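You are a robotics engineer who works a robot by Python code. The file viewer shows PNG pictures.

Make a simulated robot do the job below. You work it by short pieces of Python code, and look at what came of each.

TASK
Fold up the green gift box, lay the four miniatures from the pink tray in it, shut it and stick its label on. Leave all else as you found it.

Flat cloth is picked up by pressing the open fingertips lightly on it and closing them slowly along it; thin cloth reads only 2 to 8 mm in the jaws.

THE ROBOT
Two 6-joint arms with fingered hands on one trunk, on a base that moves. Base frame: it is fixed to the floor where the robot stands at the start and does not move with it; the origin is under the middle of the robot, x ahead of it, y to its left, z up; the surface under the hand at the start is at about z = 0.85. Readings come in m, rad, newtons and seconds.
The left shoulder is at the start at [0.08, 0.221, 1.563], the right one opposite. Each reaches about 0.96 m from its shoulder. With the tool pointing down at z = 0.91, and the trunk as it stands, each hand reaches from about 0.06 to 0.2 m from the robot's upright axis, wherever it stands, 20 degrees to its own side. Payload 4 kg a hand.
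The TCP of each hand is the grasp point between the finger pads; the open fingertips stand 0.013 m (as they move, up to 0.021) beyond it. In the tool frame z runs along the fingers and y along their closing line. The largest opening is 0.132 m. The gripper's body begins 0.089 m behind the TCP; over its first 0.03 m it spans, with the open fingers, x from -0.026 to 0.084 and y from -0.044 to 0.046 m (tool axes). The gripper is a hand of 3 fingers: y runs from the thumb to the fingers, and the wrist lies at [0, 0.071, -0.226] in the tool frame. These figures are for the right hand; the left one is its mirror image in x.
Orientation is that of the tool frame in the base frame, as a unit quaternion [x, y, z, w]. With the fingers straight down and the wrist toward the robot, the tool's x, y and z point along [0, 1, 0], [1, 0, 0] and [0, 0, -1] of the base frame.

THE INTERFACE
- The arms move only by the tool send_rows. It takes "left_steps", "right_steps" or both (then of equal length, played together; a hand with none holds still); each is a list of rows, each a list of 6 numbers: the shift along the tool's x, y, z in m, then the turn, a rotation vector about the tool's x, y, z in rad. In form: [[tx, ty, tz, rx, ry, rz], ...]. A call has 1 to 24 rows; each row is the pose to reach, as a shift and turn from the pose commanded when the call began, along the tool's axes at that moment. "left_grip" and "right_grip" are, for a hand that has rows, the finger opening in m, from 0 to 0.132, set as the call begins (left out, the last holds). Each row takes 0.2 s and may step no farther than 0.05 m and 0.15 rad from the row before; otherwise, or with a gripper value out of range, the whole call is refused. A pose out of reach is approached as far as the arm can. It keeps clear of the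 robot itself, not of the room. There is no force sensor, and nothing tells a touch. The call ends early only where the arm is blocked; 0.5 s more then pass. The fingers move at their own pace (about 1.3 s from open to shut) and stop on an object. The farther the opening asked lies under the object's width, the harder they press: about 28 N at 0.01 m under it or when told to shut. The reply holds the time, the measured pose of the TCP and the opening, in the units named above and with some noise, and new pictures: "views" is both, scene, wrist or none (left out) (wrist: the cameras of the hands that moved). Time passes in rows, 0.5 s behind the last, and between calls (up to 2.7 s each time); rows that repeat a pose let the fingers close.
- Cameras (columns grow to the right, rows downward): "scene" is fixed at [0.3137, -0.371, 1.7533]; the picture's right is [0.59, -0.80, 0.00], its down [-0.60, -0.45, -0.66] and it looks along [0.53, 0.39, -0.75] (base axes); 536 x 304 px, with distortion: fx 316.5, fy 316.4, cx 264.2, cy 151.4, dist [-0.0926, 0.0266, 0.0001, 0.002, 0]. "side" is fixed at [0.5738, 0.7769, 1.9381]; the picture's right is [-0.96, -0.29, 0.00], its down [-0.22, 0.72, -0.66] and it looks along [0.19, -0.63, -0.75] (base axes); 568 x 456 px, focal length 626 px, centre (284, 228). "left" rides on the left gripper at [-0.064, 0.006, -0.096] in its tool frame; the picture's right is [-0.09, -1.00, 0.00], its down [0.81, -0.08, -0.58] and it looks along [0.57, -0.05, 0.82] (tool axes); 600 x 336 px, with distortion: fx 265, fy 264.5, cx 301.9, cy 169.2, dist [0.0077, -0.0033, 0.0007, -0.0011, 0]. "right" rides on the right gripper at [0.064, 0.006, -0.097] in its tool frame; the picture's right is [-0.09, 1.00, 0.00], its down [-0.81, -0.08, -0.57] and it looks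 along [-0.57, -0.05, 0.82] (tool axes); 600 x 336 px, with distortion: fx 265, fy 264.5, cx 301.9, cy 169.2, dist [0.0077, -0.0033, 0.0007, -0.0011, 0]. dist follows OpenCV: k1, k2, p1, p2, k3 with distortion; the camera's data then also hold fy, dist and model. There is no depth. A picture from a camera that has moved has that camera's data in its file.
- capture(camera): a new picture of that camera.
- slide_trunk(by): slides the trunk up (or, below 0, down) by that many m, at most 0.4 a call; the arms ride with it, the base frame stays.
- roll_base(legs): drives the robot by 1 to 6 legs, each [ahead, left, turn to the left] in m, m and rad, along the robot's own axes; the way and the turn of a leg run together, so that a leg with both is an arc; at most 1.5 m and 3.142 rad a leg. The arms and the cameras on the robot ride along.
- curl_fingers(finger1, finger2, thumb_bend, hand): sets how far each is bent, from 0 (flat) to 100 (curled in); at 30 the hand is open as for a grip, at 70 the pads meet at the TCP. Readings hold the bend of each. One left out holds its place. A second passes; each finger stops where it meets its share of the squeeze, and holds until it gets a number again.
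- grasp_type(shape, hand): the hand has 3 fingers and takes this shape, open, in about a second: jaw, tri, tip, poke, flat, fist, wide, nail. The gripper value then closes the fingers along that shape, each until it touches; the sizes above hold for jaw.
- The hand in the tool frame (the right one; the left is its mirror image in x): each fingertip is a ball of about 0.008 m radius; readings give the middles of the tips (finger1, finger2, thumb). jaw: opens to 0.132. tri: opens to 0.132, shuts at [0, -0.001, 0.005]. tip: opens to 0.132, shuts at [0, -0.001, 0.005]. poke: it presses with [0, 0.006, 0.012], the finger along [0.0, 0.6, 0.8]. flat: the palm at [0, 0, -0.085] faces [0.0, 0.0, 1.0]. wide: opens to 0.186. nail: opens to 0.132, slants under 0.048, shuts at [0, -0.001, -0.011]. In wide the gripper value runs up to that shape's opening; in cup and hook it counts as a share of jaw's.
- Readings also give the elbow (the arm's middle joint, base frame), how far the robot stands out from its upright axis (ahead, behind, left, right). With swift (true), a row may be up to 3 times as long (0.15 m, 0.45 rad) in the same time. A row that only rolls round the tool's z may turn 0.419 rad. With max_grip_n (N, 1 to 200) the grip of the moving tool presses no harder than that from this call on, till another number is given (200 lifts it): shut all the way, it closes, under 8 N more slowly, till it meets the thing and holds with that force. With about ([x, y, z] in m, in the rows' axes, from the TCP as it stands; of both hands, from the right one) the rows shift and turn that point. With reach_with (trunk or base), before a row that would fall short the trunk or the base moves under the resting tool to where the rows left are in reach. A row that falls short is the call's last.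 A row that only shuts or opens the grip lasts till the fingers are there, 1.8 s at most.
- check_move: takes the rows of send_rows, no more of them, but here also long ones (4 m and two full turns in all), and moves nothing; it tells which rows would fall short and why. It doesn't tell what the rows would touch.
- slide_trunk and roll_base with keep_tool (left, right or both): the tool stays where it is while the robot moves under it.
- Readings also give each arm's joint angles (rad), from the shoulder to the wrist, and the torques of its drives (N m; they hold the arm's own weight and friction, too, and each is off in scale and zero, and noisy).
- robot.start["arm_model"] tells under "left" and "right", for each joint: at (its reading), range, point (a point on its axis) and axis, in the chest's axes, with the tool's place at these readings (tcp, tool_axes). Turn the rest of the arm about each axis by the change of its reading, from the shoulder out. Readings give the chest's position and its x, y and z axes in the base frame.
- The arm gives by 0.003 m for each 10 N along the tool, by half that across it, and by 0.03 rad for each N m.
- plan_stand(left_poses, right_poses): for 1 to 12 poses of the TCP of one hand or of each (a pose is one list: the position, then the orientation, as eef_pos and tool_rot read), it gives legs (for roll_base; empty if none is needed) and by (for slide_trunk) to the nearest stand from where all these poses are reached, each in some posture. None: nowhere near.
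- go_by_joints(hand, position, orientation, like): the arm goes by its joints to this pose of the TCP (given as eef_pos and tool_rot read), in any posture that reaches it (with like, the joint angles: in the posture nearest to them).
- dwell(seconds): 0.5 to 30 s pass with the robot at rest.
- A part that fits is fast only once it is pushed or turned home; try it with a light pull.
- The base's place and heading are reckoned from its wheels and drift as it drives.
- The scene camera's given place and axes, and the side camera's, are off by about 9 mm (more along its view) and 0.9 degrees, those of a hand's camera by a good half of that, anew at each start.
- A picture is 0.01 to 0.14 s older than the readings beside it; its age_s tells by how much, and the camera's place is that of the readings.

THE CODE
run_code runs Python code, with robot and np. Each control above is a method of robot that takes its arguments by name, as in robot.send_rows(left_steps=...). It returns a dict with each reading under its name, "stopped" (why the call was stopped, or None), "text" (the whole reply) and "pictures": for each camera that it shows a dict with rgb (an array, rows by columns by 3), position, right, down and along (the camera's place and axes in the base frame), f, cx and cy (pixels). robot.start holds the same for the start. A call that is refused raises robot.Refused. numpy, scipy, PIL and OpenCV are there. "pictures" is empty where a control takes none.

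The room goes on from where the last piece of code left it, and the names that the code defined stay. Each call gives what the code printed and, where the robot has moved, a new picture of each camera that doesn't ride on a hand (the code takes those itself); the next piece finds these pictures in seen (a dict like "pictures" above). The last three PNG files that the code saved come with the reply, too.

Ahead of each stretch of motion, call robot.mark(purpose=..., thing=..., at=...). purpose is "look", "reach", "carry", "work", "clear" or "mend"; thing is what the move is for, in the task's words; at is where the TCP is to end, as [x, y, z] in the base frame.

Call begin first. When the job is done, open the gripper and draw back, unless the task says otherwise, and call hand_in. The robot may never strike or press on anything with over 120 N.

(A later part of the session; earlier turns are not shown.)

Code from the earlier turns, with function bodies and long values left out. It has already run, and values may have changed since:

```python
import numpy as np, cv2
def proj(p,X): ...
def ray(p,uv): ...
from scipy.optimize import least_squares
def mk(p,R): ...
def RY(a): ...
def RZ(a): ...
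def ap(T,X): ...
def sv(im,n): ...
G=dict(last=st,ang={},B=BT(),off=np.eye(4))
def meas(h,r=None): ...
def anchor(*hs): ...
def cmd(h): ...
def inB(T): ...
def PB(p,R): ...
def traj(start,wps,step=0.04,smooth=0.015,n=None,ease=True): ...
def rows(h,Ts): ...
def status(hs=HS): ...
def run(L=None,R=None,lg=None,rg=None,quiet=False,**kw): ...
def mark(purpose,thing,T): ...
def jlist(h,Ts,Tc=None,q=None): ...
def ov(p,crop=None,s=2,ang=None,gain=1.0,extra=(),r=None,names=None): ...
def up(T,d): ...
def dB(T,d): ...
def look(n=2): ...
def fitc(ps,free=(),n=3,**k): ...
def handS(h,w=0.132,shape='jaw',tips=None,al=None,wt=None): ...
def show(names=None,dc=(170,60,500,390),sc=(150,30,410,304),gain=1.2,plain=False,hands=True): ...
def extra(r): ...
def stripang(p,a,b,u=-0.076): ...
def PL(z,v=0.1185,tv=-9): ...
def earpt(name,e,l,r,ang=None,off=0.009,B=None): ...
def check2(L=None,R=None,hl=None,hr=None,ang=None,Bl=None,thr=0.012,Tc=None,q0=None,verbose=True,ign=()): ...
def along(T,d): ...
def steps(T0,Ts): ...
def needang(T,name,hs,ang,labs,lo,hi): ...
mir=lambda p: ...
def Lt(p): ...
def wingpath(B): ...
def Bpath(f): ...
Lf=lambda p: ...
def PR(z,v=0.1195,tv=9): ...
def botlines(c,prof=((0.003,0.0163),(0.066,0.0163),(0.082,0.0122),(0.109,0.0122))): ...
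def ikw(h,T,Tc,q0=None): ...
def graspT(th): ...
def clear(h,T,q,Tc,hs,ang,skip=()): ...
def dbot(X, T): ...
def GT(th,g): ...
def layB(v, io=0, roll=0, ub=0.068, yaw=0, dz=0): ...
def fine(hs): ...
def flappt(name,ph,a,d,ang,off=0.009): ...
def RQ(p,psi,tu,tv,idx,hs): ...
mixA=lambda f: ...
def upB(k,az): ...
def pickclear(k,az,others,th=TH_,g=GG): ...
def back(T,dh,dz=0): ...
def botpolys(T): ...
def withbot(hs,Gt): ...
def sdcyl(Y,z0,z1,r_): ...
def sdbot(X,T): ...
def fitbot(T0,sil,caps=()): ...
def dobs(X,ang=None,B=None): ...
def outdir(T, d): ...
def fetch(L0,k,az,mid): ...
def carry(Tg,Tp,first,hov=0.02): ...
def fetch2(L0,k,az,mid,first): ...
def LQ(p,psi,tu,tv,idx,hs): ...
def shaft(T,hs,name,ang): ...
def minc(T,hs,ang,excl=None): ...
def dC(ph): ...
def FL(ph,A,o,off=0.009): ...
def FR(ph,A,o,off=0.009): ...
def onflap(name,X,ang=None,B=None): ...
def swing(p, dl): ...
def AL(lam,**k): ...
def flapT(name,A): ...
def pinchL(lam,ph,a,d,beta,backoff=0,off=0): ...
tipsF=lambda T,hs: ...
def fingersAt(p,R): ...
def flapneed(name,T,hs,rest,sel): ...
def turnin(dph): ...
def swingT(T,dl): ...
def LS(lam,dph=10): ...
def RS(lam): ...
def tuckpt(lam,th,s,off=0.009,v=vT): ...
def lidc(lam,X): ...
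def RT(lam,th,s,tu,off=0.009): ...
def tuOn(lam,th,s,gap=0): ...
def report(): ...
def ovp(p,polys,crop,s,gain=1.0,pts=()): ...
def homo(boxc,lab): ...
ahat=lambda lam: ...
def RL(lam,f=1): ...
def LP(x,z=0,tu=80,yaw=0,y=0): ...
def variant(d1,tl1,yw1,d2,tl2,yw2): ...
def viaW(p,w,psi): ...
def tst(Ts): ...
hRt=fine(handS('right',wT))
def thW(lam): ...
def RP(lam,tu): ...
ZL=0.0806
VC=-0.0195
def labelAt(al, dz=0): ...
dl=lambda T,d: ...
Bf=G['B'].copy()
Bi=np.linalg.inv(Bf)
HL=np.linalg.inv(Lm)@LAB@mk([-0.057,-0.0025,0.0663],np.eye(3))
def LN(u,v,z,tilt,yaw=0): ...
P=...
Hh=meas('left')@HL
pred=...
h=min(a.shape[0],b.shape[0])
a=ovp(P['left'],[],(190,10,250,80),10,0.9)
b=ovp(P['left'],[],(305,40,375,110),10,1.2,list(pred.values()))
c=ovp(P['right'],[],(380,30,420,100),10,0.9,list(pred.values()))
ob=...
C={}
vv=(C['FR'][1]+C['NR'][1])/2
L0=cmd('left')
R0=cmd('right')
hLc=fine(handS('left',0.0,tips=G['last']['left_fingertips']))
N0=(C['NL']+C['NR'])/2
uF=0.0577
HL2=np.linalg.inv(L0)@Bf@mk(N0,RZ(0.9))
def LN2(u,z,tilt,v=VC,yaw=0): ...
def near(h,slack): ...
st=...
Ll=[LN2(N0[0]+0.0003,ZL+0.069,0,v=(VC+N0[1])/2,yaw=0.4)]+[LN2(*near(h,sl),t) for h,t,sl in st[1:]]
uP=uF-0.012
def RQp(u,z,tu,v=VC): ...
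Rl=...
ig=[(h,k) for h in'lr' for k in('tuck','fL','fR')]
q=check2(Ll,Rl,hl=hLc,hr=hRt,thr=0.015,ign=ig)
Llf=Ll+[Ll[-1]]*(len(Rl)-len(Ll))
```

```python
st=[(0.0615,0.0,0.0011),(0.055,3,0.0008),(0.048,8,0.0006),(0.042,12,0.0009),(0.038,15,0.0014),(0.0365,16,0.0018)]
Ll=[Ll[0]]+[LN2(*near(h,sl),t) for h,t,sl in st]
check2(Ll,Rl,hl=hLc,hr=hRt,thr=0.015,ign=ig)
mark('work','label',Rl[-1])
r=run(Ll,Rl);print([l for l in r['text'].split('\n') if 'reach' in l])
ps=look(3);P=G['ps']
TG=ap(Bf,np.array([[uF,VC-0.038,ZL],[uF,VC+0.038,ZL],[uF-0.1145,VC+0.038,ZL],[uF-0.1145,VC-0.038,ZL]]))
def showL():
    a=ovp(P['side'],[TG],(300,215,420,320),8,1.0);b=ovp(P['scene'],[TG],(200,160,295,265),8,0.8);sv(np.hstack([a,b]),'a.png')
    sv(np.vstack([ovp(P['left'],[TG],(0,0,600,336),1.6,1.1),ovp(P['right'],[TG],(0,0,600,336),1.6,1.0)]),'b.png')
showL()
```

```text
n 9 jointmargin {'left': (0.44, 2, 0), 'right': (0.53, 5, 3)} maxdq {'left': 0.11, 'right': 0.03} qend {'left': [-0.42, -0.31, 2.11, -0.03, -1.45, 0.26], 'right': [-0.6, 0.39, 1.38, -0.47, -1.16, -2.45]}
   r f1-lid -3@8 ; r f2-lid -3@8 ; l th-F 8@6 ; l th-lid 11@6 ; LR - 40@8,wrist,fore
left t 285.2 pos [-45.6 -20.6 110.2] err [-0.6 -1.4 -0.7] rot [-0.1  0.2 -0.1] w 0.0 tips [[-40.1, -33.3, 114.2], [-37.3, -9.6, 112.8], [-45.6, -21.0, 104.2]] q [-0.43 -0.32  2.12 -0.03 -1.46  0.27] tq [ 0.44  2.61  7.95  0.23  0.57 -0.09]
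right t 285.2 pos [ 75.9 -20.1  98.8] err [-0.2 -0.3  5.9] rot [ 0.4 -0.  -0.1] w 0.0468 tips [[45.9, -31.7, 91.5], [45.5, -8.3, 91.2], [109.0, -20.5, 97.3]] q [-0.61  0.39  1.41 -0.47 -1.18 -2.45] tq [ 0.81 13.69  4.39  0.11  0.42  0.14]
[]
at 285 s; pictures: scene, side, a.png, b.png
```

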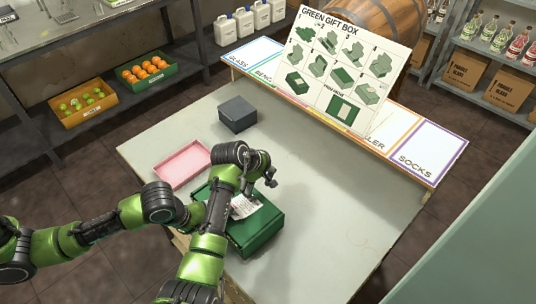

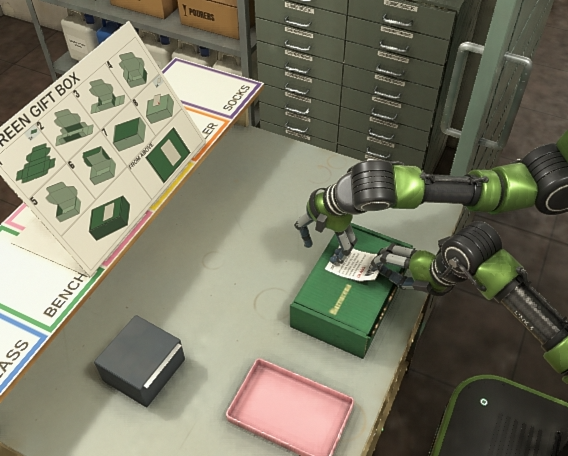

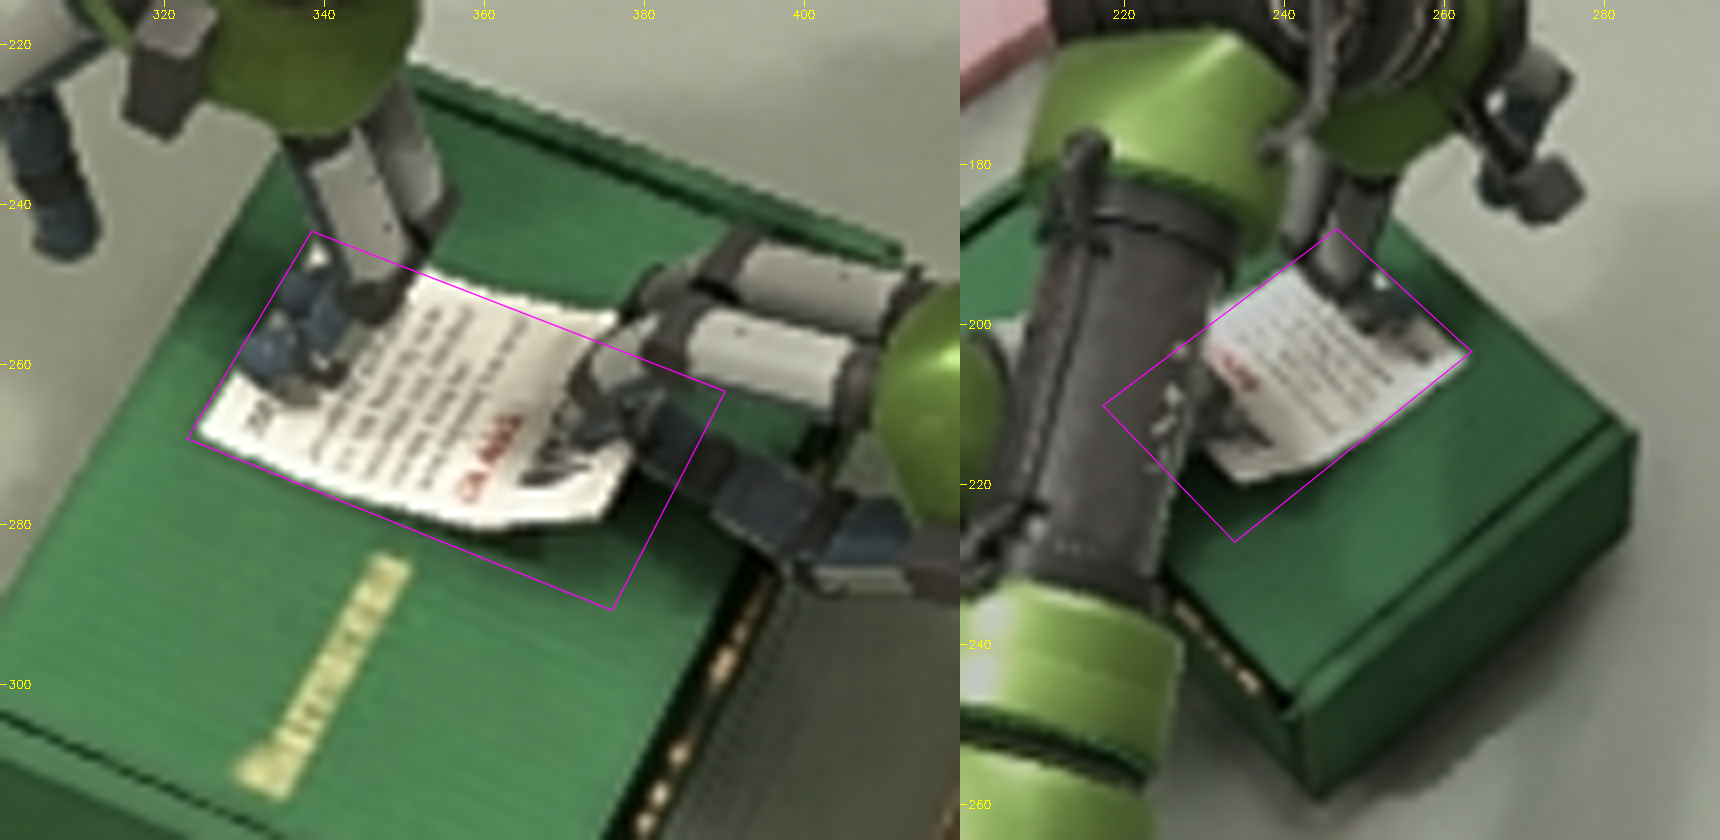

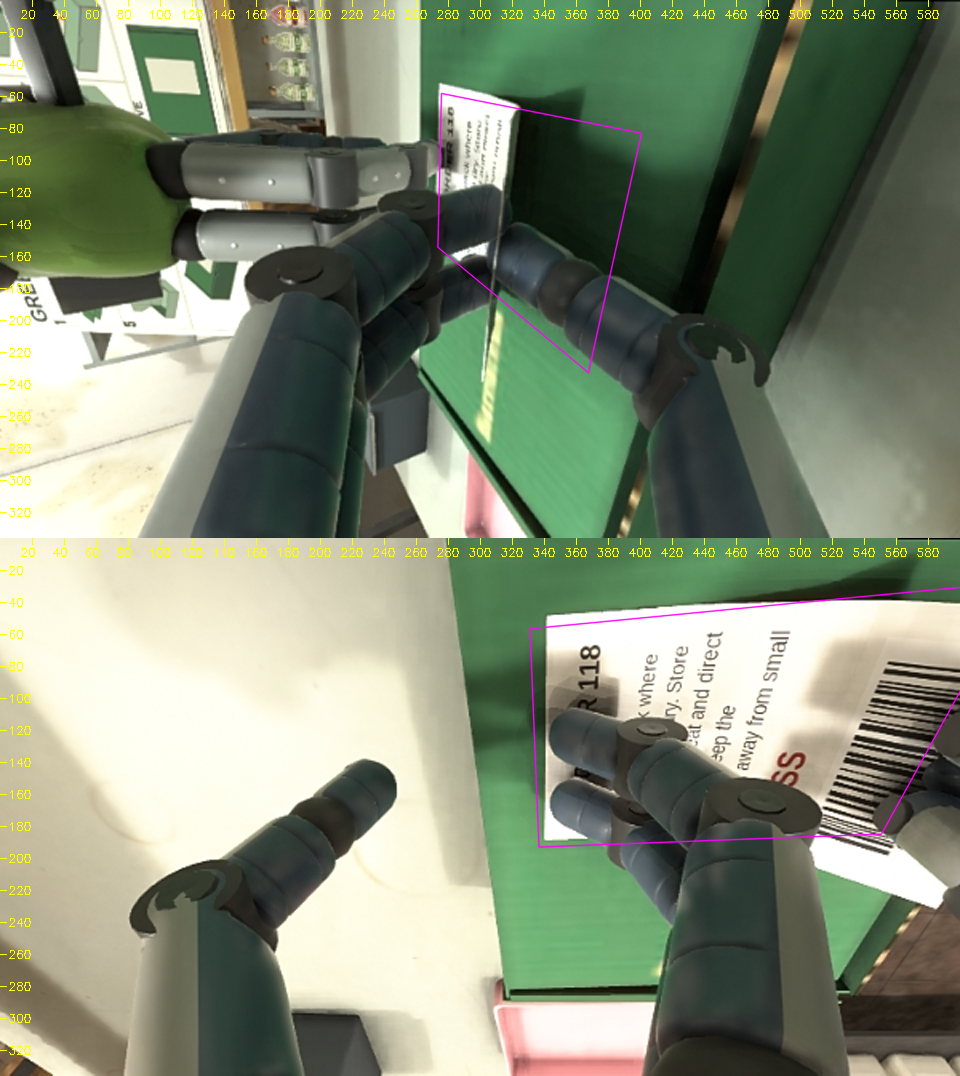

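```python
anchor('left');L0=cmd('left');R0=cmd('right');Rm=meas('right');hLo=fine(handS('left',0.010))
Rr=inB(L0)[:3,:3];p0=inB(L0)[:3,3]
Lr1=[dB(L0,(-0.007,0,0.003)),dB(L0,(-0.020,0.001,0.009)),dB(L0,(-0.032,0.008,0.020))]
LE=PB((-0.045,0.185,0.205),RZ(12)@RY(5)@Rr)
Lr=Lr1+traj(Lr1[-1],[PB((-0.080,0.05,0.165),RZ(5)@RY(2)@Rr),LE],n=7,smooth=0.03)
print(steps(L0,Lr));check2(Lr,[Rm],hl=hLo,hr=hRt,thr=0.012,ign=ig)
print(np.round(jlist('left',Lr)[:,:2],2).tolist());print(tst(Lr))
```

```text
(np.float64(0.0359), 0.045)
n 10 jointmargin {'left': (0.1, 4, 9), 'right': (0.55, 5, 9)} maxdq {'left': 0.13, 'right': 0.0} qend {'left': [0.25, -0.22, 2.35, 0.13, -1.9, -0.14], 'right': [-0.6, 0.39, 1.4, -0.46, -1.16, -2.45]}
   r f1-lid 3@0 ; r f2-lid 3@0 ; l th-F 8@0 ; l th-lid 9@0 ; LR - 44@0,wrist,fore
[[-0.44, -0.33], [-0.46, -0.36], [-0.45, -0.4], [-0.39, -0.4], [-0.28, -0.41], [-0.15, -0.39], [-0.02, -0.36], [0.1, -0.31], [0.21, -0.25], [0.25, -0.22]]
ok
at 285 s; pictures: scene, side
```

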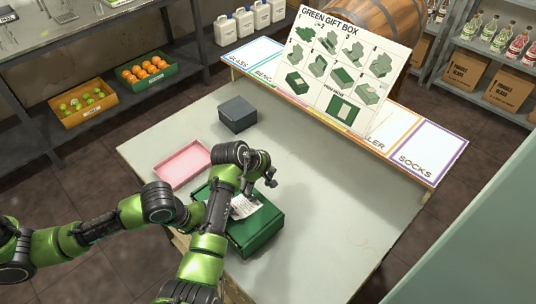

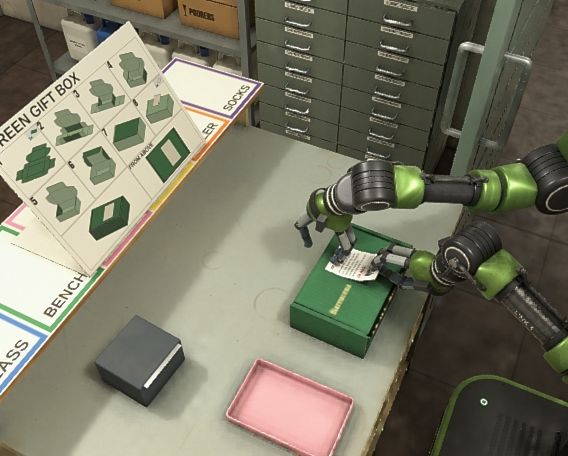

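```python
Lr1=[dB(L0,(-0.007,0,0.003)),dB(L0,(-0.020,0.001,0.009)),dB(L0,(-0.032,0.008,0.021)),dB(L0,(-0.037,0.026,0.038)),dB(L0,(-0.037,0.042,0.048))]
mark('clear','label',Lr1[-1])
r=run(L=[L0],lg=0.010,quiet=True);print(r['left_width'],r['left_fingertips'])
if r['left_width']>0.006:
    r=run(L=Lr1);print([l for l in r['text'].split('\n') if 'reach' in l])
status(('right',))
ps=look(3);P=G['ps'];showL()
```

```text
0.0101 [[-0.0126, 0.0122, 0.0049], [0.0127, 0.0111, 0.0046], [-0.0002, -0.011, 0.0015]]
left t 288.8 pos [-84.5  21.9 157.6] err [-1.9  0.5 -0.6] rot [-0.1  0.1 -0. ] w 0.0087 tips [[-75.9, 8.5, 166.4], [-73.0, 33.5, 164.0], [-87.7, 21.3, 147.4]] q [-0.32 -0.44  2.34  0.01 -1.56  0.15] tq [ 0.56  0.14  8.26 -0.15  0.44  0.13]
[]
right t 288.8 pos [ 75.  -18.4  97.7] err [-1.1  1.3  4.8] rot [ 0.3  0.3 -0.2] w 0.0476 tips [[41.8, -30.0, 90.8], [42.4, -5.8, 90.7], [108.0, -18.9, 96.0]] q [-0.61  0.39  1.4  -0.46 -1.18 -2.45] tq [ 0.96 13.57  4.37 -0.58  0.59  0.03]
at 289 s; pictures: scene, side, a.png, b.png
```

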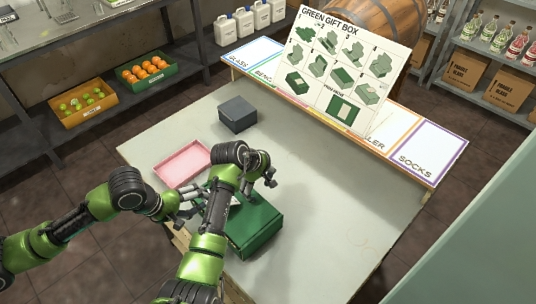

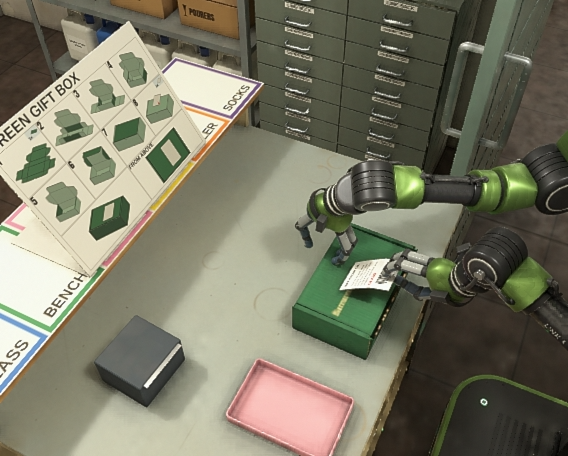

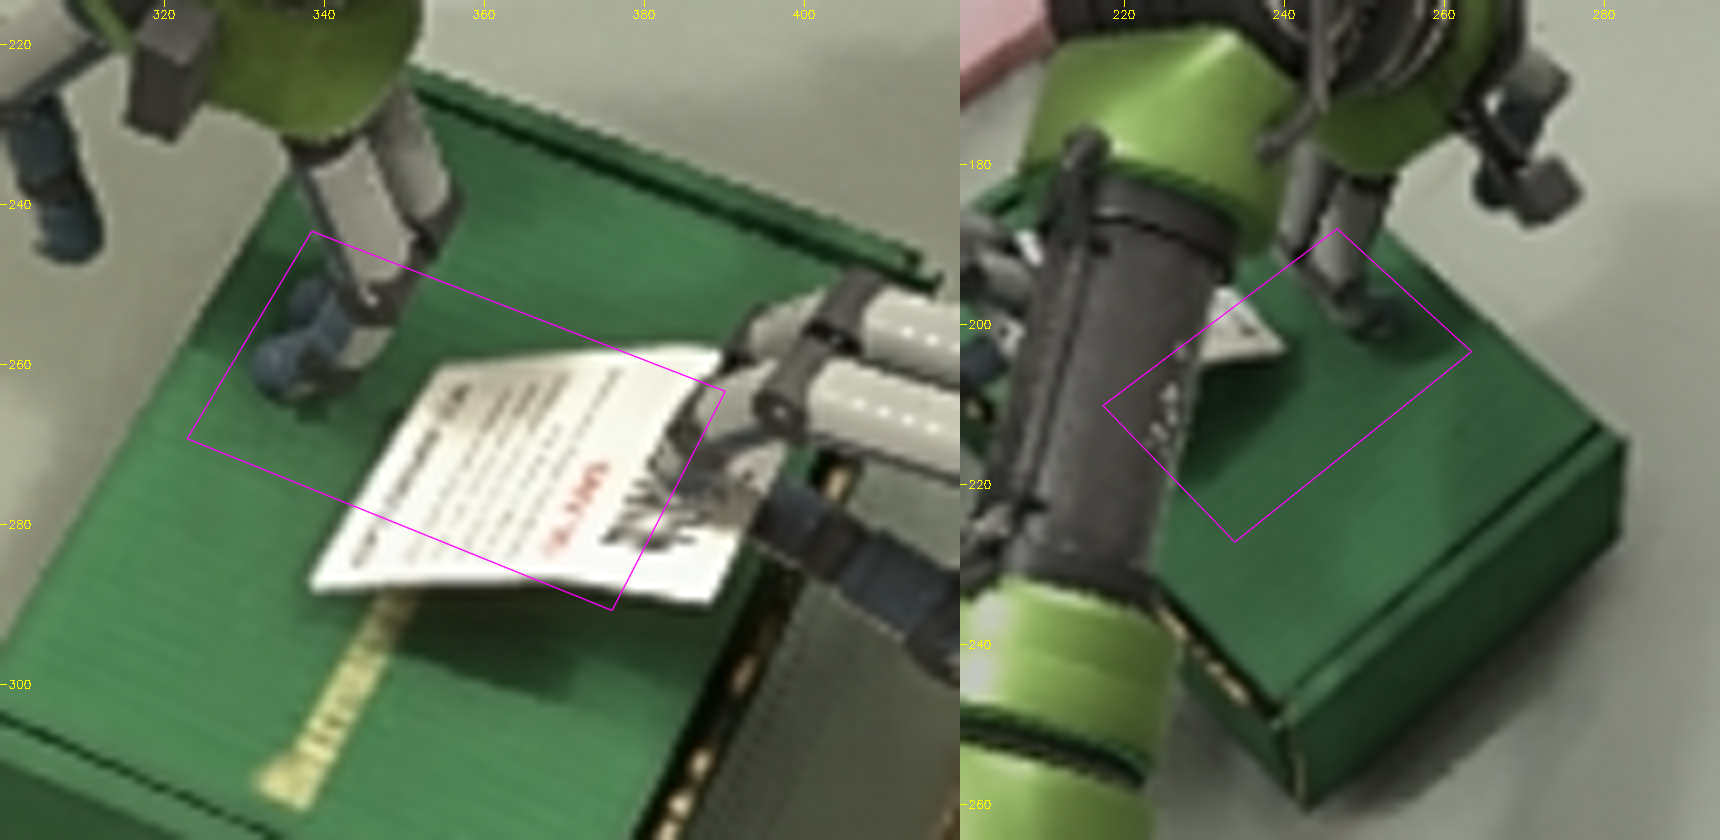

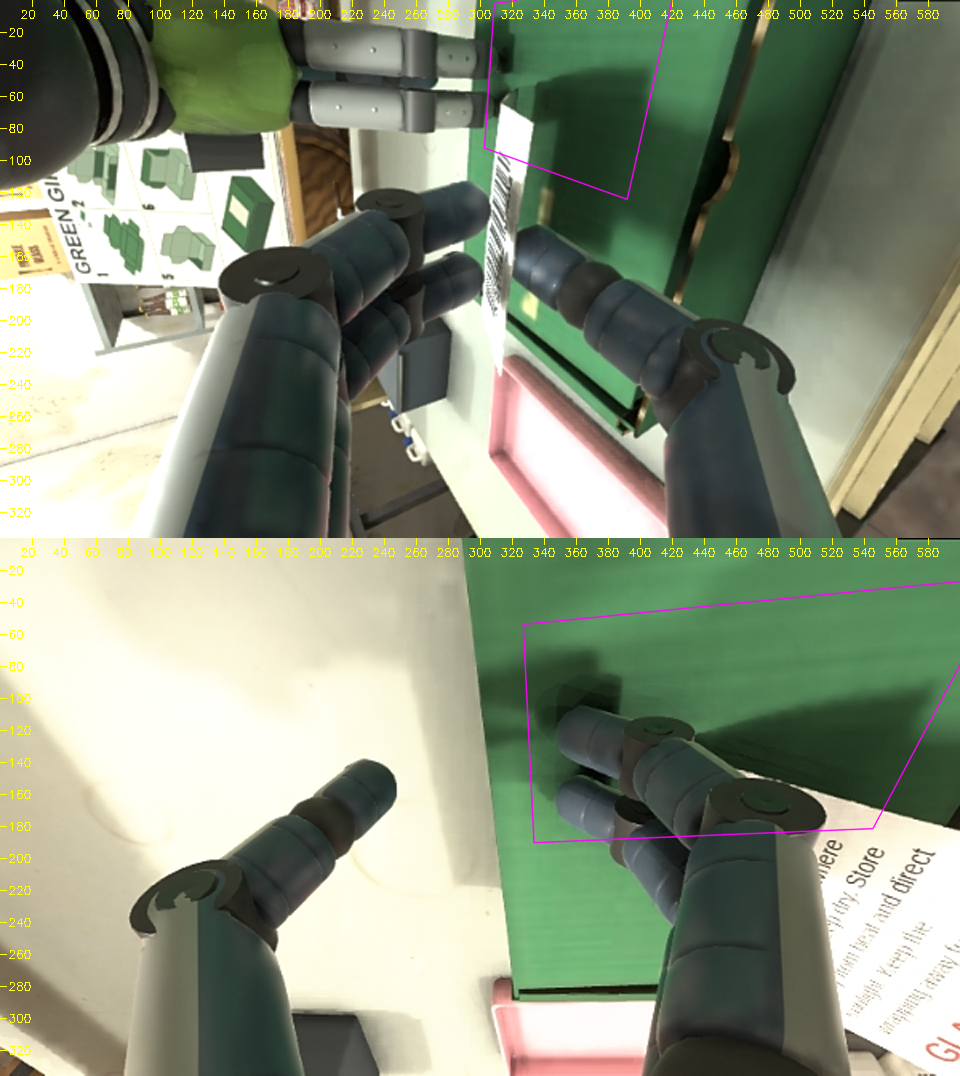

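```python
fitc(ps,('F','lid'),n=3,skip=('tuck','fL','fR'));print('lam',180-G['ang']['B']-G['ang']['lid'])
Bf=G['B'].copy();Bi=np.linalg.inv(Bf)
a=ovp(P['left'],[],(270,45,370,245),4.4,0.8);b=ovp(P['side'],[],(330,245,410,300),880/55,0.85);h=min(a.shape[0],b.shape[0]);sv(np.hstack([a[:h],b[:h]]),'a.png')
show(gain=1.2,names=['lid','F','SL','SR'],hands=False) if False else None
sv(np.hstack([ov(P['side'],(275,205,430,370),5,names=['lid','F','SL','SR'],gain=1.2),ov(P['scene'],(180,160,295,270),825/110,names=['lid','F','SL','SR'],gain=1.1)[:825]]),'b.png')
print(G['last']['left_bend'],G['last']['left_fingertips'])
```

```text
fit: shift [-34.   91.4   0. ] rot [ 0.    0.   -1.04] {'F': (87.0, 79), 'lid': (89.6, 57)} med 0.32 391
fit: shift [-34.   91.5   0. ] rot [ 0.    0.   -1.08] {'F': (87.0, 80), 'lid': (89.6, 57)} med 0.31 392
fit: shift [-34.   91.4   0. ] rot [ 0.    0.   -1.08] {'F': (86.9, 80), 'lid': (89.6, 58)} med 0.31 394
lam -0.0004931119758140312
[68.0, 68.0, 68.0] [[-0.0126, 0.0122, 0.0049], [0.0127, 0.0111, 0.0046], [-0.0004, -0.0104, 0.0025]]
at 289 s; pictures: a.png, b.png
```

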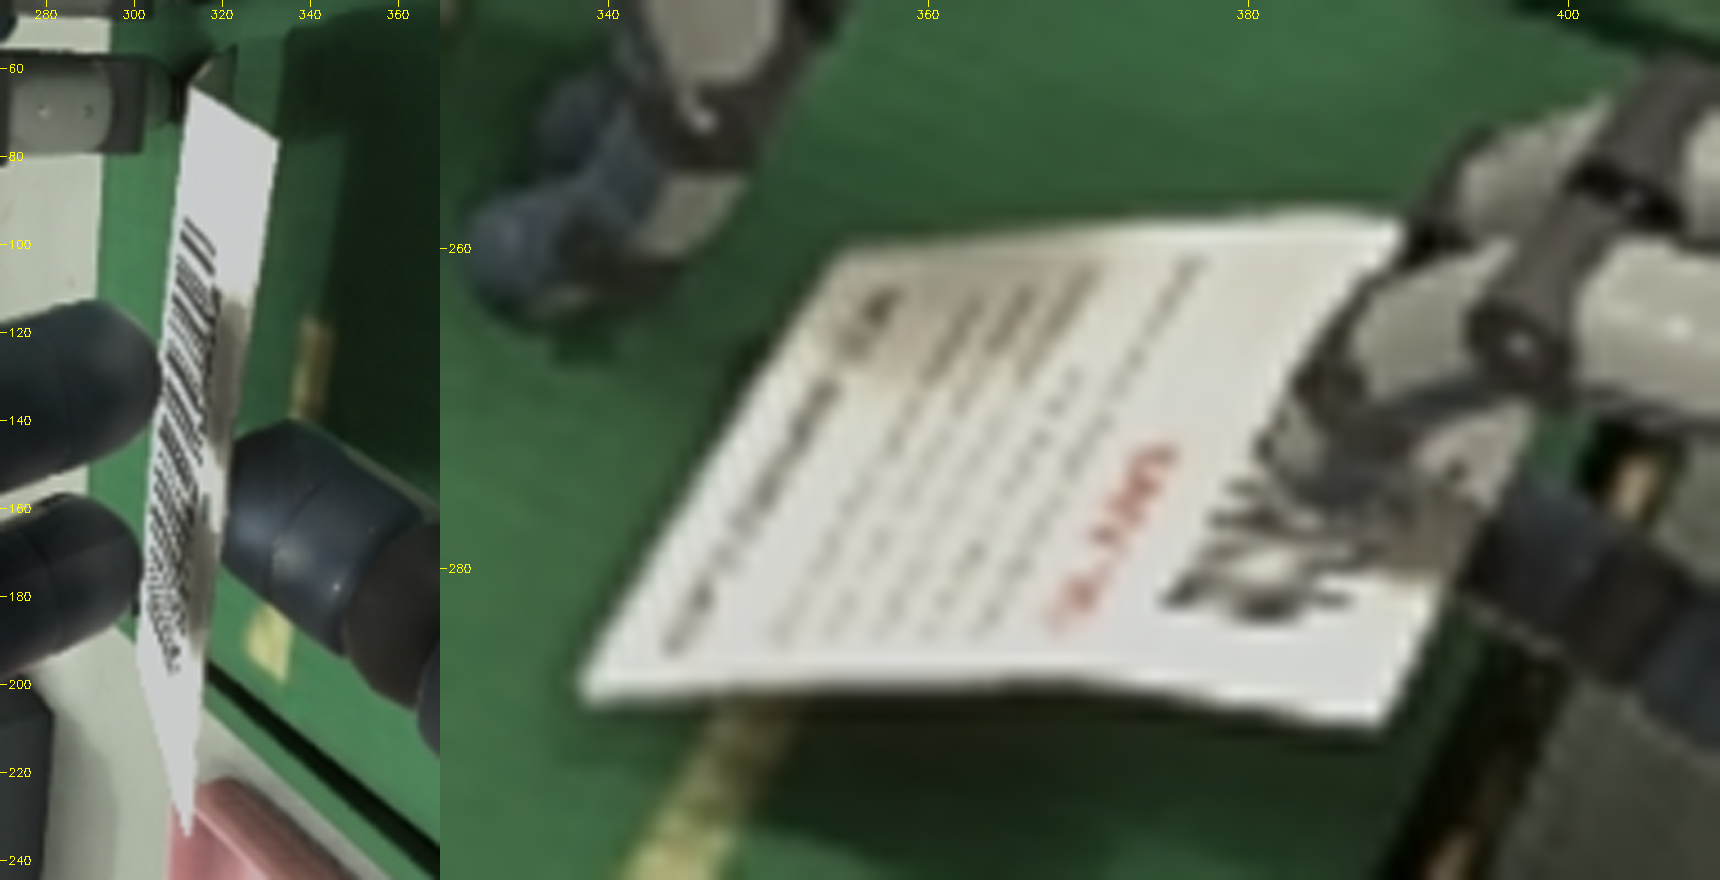

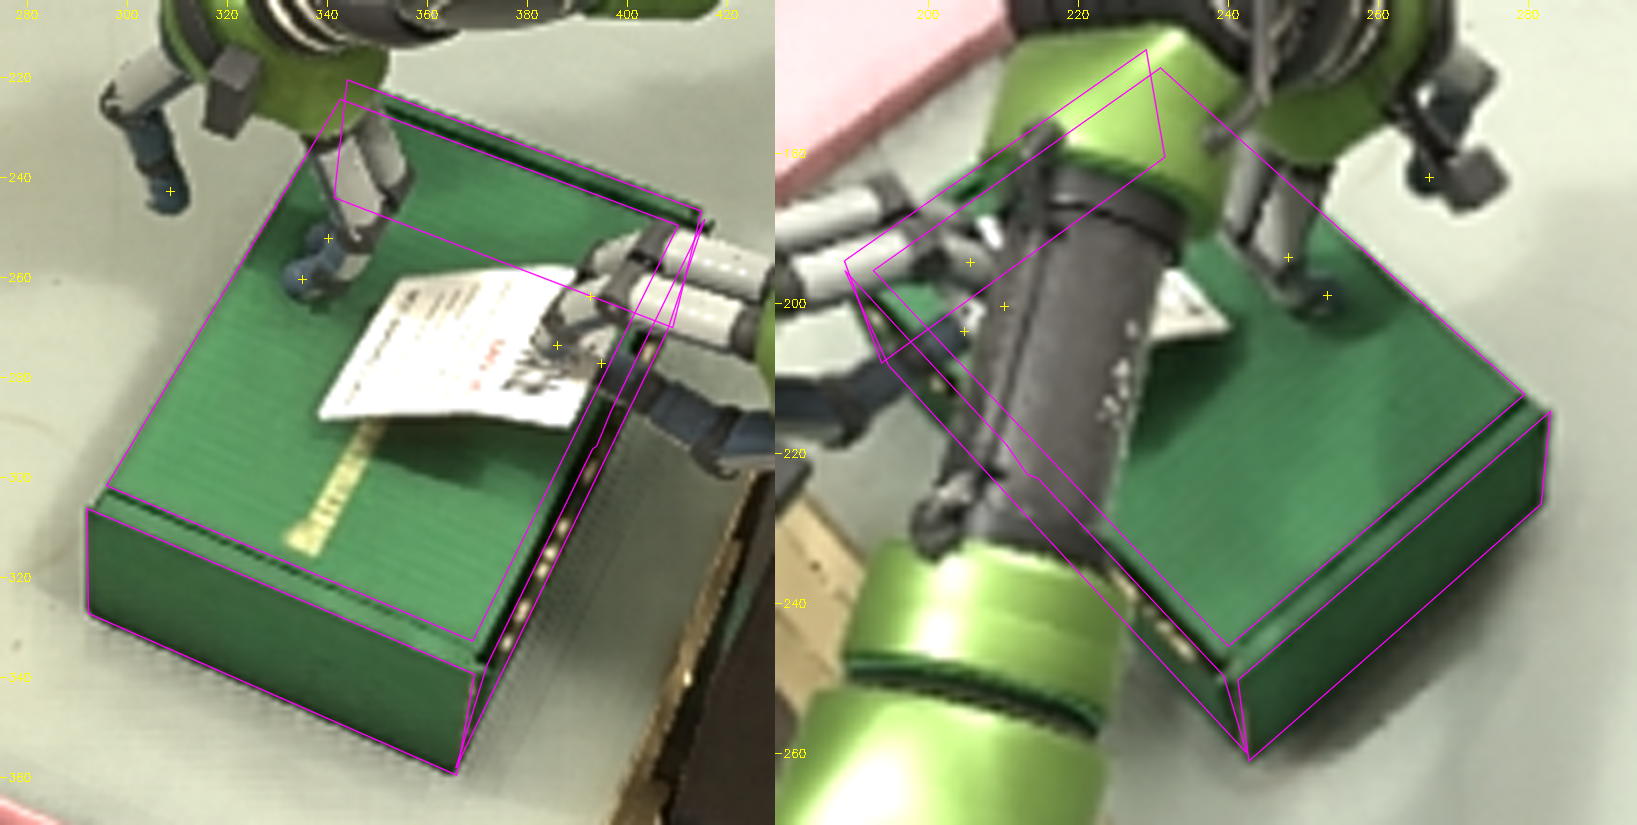

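```python
ob={'FR':{'left':(323,54.5),'side':(354.5,259.8),'scene':(240.3,203.3)},'NL':{'left':(312,235),'side':(388.3,289.7)},'KL':{'left':(301,198),'side':(368,287)}}
C={}
for k,o in ob.items():
    s=least_squares(lambda X:np.concatenate([proj(P[c],ap(Bf,X[None]))[0]-o[c] for c in o]),[-0.02,0.02,0.12]);C[k]=s.x;print(k,np.round(s.x*1000,1),np.round(s.fun,1))
def onv(c,uv,vv,ax=1):
    d=Bi[:3,:3]@ray(P[c],uv);o=ap(Bi,np.array(P[c]['position']));return o+d*(vv-o[ax])/d[ax]
C['FL']=onv('side',(338,288),C['FR'][2],2);C['NR']=onv('left',(333,76),C['NL'][2],2)
print('FL',np.round(C['FL']*1000,1),'NR by z',np.round(C['NR']*1000,1),'NR by v',np.round(onv('left',(333,76),C['NL'][1]-0.076)*1000,1),'KR',np.round(onv('left',(313,64),C['NL'][1]-0.076)*1000,1))
print(np.round(ap(Bi@meas('left'),G['last']['left_fingertips'])*1000,1),np.round(ap(Bi@meas('right'),G['last']['right_fingertips'])*1000,1))
print(np.degrees(np.arcsin(-inB(meas('left'))[2,2])))
for w in(0.01,0.02,0.03,0.04,0.05): print(w,np.round(handS('left',w)[0][[28,31,35,11],1:3]*1000).tolist())
```

```text
FR [ 11.  -19.3  97.4] [-0.1 -0.1  0.6  0.9  0.8 -0.6]
NL [-81.   59.5 158.9] [ 0.2  0.2 -0.6 -1. ]
KL [-45.4  62.  143.9] [-0.1 -0.   0.1  0.2]
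FL [14.1 57.2 97.4] NR by z [-83.  -16.2 158.9] NR by v [-85.3 -16.5 160.7] KR [-38.7 -16.5 138.6]
[[-69.6   8.1 166.4]
 [-66.7  33.1 164. ]
 [-81.4  21.  147.4]] [[ 48.  -30.7  90.8]
 [ 48.6  -6.5  90.7]
 [114.2 -19.9  96. ]]
30.544877642512287
0.01 [[-45.0, -40.0], [-27.0, -17.0], [-14.0, 4.0], [13.0, 5.0]]
0.02 [[-48.0, -41.0], [-31.0, -18.0], [-19.0, 4.0], [18.0, 5.0]]
0.03 [[-50.0, -42.0], [-35.0, -18.0], [-24.0, 4.0], [23.0, 5.0]]
0.04 [[-53.0, -43.0], [-39.0, -19.0], [-29.0, 4.0], [27.0, 5.0]]
0.05 [[-55.0, -44.0], [-43.0, -19.0], [-34.0, 4.0], [32.0, 5.0]]
at 289 s; pictures: none, as the robot has not moved
```

```python
anchor('left');L0=cmd('left');R0=cmd('right');Rm=meas('right');hLc=fine(handS('left',0.008,tips=G['last']['left_fingertips']));hL40=fine(handS('left',0.04))
N0=np.array([-0.0822,0.0215,0.159]);ZL=0.0825;uF=0.059
HL2=np.linalg.inv(L0)@Bf@mk(N0,RZ(-1.6))
def near(h,slack): return uF-np.sqrt((0.1145-slack)**2-h*h),ZL+h
hov=LN2(uF-0.0947,0.157,0)
Ll=[L0]+traj(L0,[LN2(-0.055,0.160,0,v=-0.004,yaw=-0.6),hov],n=4,smooth=0.01)+[LN2(uF-0.0947,ZL+0.068,0),LN2(uF-0.0947,ZL+0.061,0),LN2(*near(0.055,0.0014),0),LN2(*near(0.050,0.0016),0),LN2(*near(0.047,0.0022),0),LN2(*near(0.046,0.0035),0),LN2(*near(0.046,0.005),0)]
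uP=0.042
Rl=[up(R0,0.012),RQp(0.058,0.107,5),RQp(0.067,0.116,6),RQp(0.070,0.119,6),RQp(0.069,0.118,6),RQp(0.064,0.115,5),RQp(0.057,0.110,5),RQp(0.050,0.104,4),RQp(0.045,0.098,4),RQp(uP,0.092,4),RQp(uP,0.088,4),RQp(uP,0.0865,4)]
print(len(Ll),len(Rl),steps(L0,Ll),steps(R0,Rl))
q=check2(Ll,Rl,hl=hLc,hr=hRt,thr=0.015,ign=ig)
check2([Ll[-1],along(Ll[-1],-0.015),along(Ll[-1],-0.04)],[Rl[-1]],hl=hL40,hr=hRt,thr=0.015,ign=ig,q0=q)
for i in range(1,8):
    H=Bi@Ll[i]@HL2;pl=ap(H,[[x,y,z] for x,z in np.vstack([np.linspace((0,0),(0.036,-0.015),4),np.linspace((0.036,-0.015),(0.0947,-0.0616),8)]) for y in np.linspace(-0.038,0.038,7)])
    print(i,round((np.linalg.norm(pl[:,None]-ap(inB(Rl[i]),hRt[0][:,:3])[None],axis=-1)-hRt[0][:,3]).min()*1000),np.round(pl[-4]*1000),end=' | ')
print(robot.check_move(left_steps=rows('left',Ll),right_steps=rows('right',Rl))['text'].split('\n')[0])
```

```text
12 12 (np.float64(0.0207), 0.01) (np.float64(0.013), 0.018)
n 12 jointmargin {'left': (0.23, 2, 0), 'right': (0.52, 5, 5)} maxdq {'left': 0.06, 'right': 0.02} qend {'left': [-0.43, -0.29, 2.15, -0.03, -1.51, 0.29], 'right': [-0.61, 0.37, 1.41, -0.47, -1.17, -2.45]}
   r f1-lid -2@11 ; r f2-lid -2@11 ; LR - 26@11,f2,f2
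n 3 jointmargin {'left': (0.3, 2, 2), 'right': (0.56, 5, 2)} maxdq {'left': 0.08, 'right': 0.0} qend {'left': [-0.46, -0.38, 2.27, -0.04, -1.55, 0.32], 'right': [-0.61, 0.37, 1.41, -0.47, -1.17, -2.45]}
   r f1-lid -2@0 ; r f2-lid -2@0 ; l th-lid 12@0 ; l th-F 13@0 ; LR - 19@0,f2,f2
1 29 [21. 12. 98.] | 2 28 [36. -2. 98.] | 3 21 [ 52. -14.  96.] | 4 16 [ 59. -20.  95.] | 5 16 [ 59. -20.  89.] | 6 13 [ 59. -20.  82.] | 7 11 [ 55. -20.  76.] | every row is in reach
at 289 s; pictures: scene, side
```

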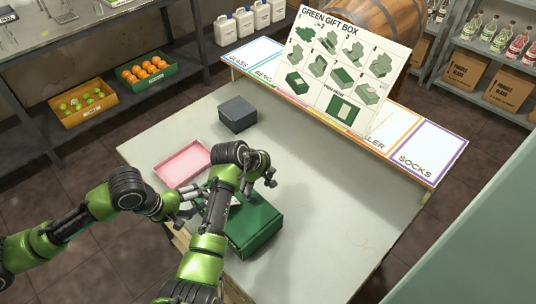

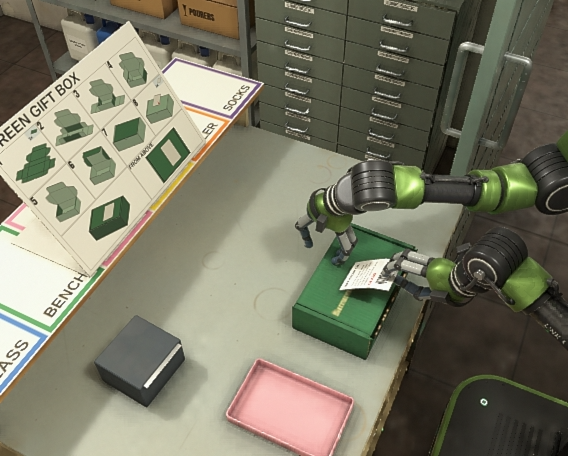

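```python
mark('mend','label',Ll[-1])
r=run(Ll,Rl);print([l for l in r['text'].split('\n') if 'reach' in l])
ps=look(3);P=G['ps'];uT=0.0575
TG=ap(Bf,np.array([[uT,VC-0.038,ZL],[uT,VC+0.038,ZL],[uT-0.1145,VC+0.038,ZL],[uT-0.1145,VC-0.038,ZL]]))
showL()
```

```text
left t 291.8 pos [-35.2 -20.2 126.1] err [ 1.1 -0.9 -1. ] rot [-0.  -0.   0.1] w 0.009 tips [[-26.3, -33.4, 134.9], [-24.1, -8.3, 132.5], [-38.1, -20.8, 115.7]] q [-0.44 -0.3   2.15 -0.04 -1.51  0.3 ] tq [ 0.9   3.42  7.95 -0.08  0.49  0.03]
right t 291.8 pos [ 72.5 -19.6  98. ] err [0.1 0.1 4.4] rot [ 0.2 -0.2 -0.4] w 0.047 tips [[42.2, -31.6, 90.7], [42.1, -6.4, 90.2], [105.6, -20.2, 96.6]] q [-0.62  0.36  1.44 -0.48 -1.19 -2.44] tq [ 0.5  14.67  5.59 -0.24  0.41  0.04]
[]
at 292 s; pictures: scene, side, a.png, b.png
```

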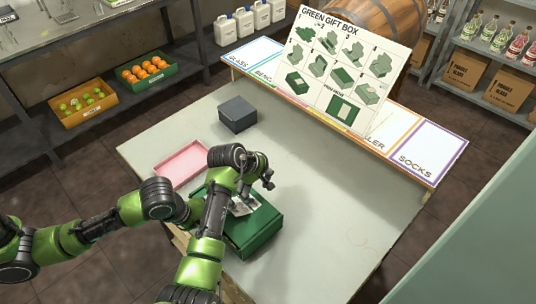

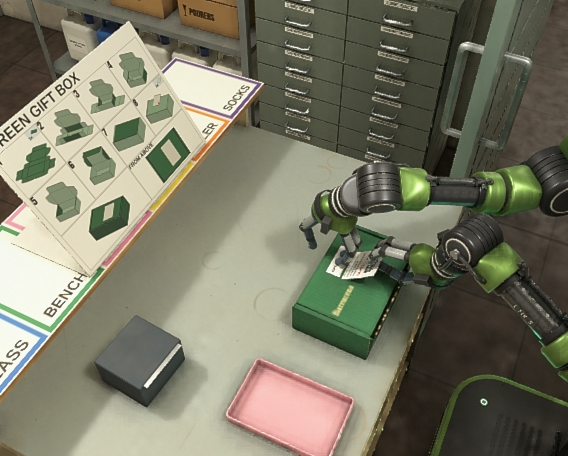

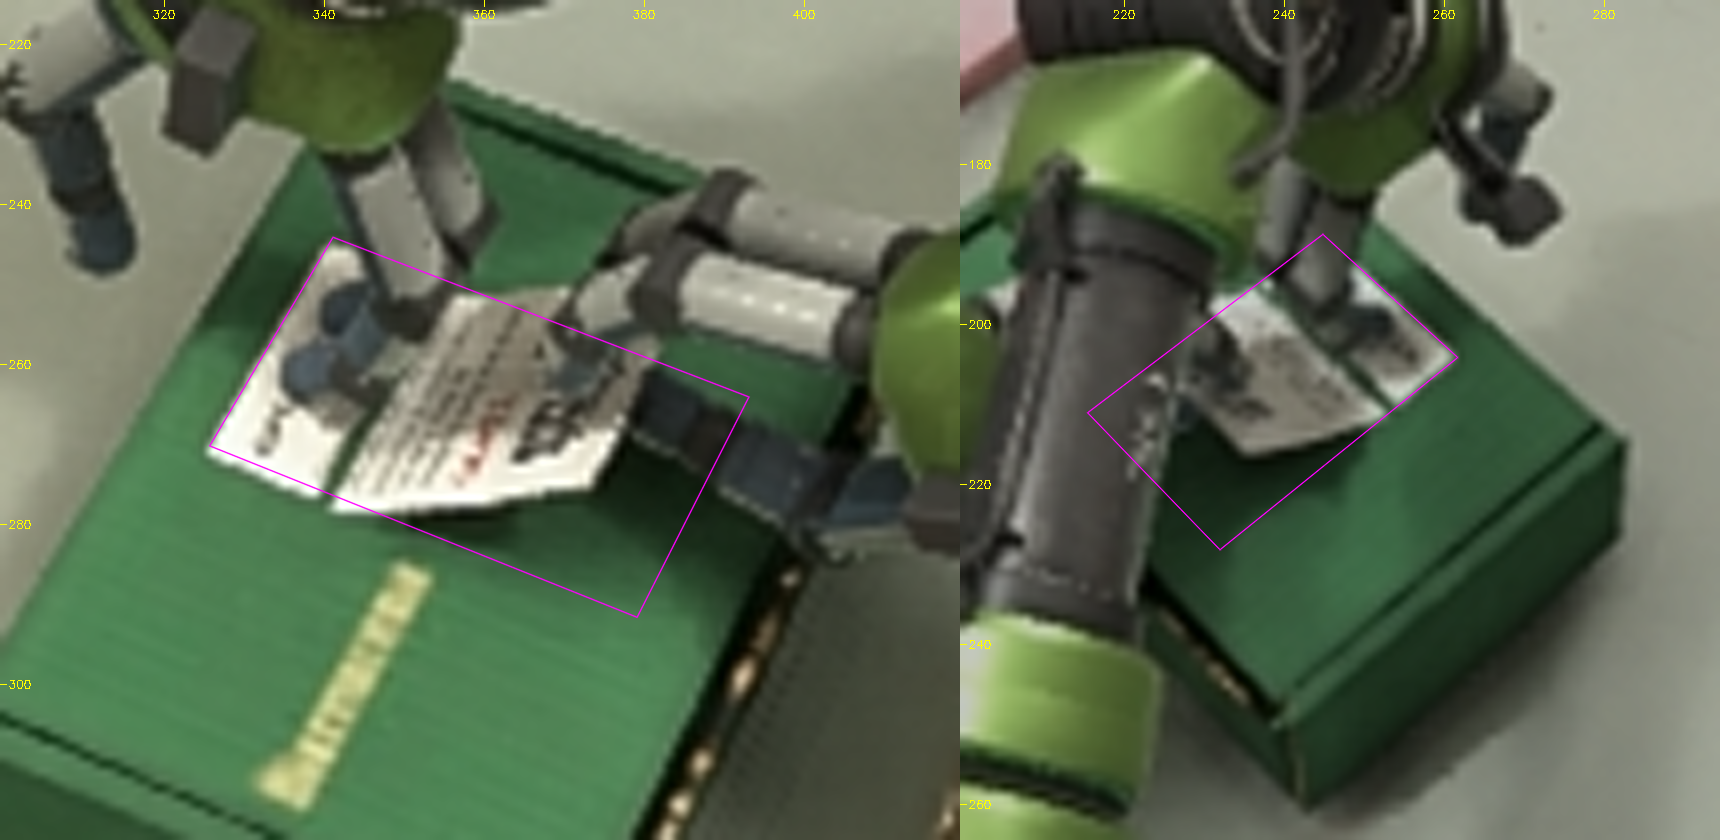

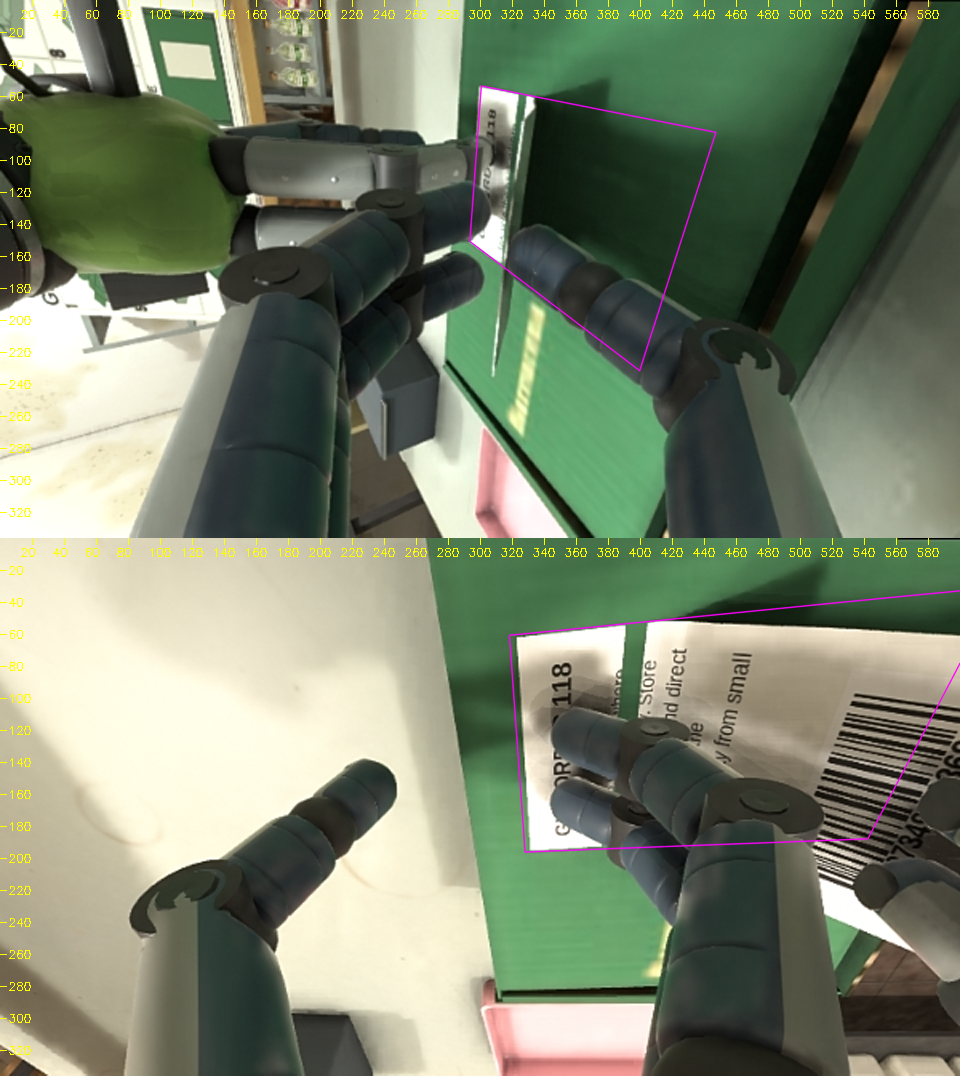

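```python
mark('clear','label',cmd('left'))
r=run(L=[cmd('left')],lg=0.040);status(('right',));print(r['left_fingertips'])
ps=look(3);P=G['ps'];showL()
```

```text
left t 293.1 pos [-34.7 -20.2 126. ] err [ 1.6 -0.9 -1.1] rot [0.1 0.1 0.1] w 0.0437 tips [[-17.5, -33.1, 148.0], [-14.6, -9.2, 146.8], [-48.4, -20.7, 96.0]] q [-0.44 -0.3   2.15 -0.04 -1.51  0.3 ] tq [0.39 3.11 8.1  0.05 0.51 0.02]
right t 293.1 pos [ 72.8 -19.6  98.5] err [0.4 0.2 4.9] rot [ 0.3 -0.1 -0.4] w 0.0461 tips [[42.5, -31.6, 91.3], [42.4, -6.4, 90.7], [105.9, -20.2, 97.1]] q [-0.62  0.36  1.44 -0.47 -1.19 -2.44] tq [ 0.44 13.29  4.5  -0.2   0.19  0.01]
[[-0.0121, 0.0278, 0.0051], [0.012, 0.0281, 0.005], [-0.0002, -0.0328, 0.0037]]
at 293 s; pictures: scene, side, a.png, b.png
```

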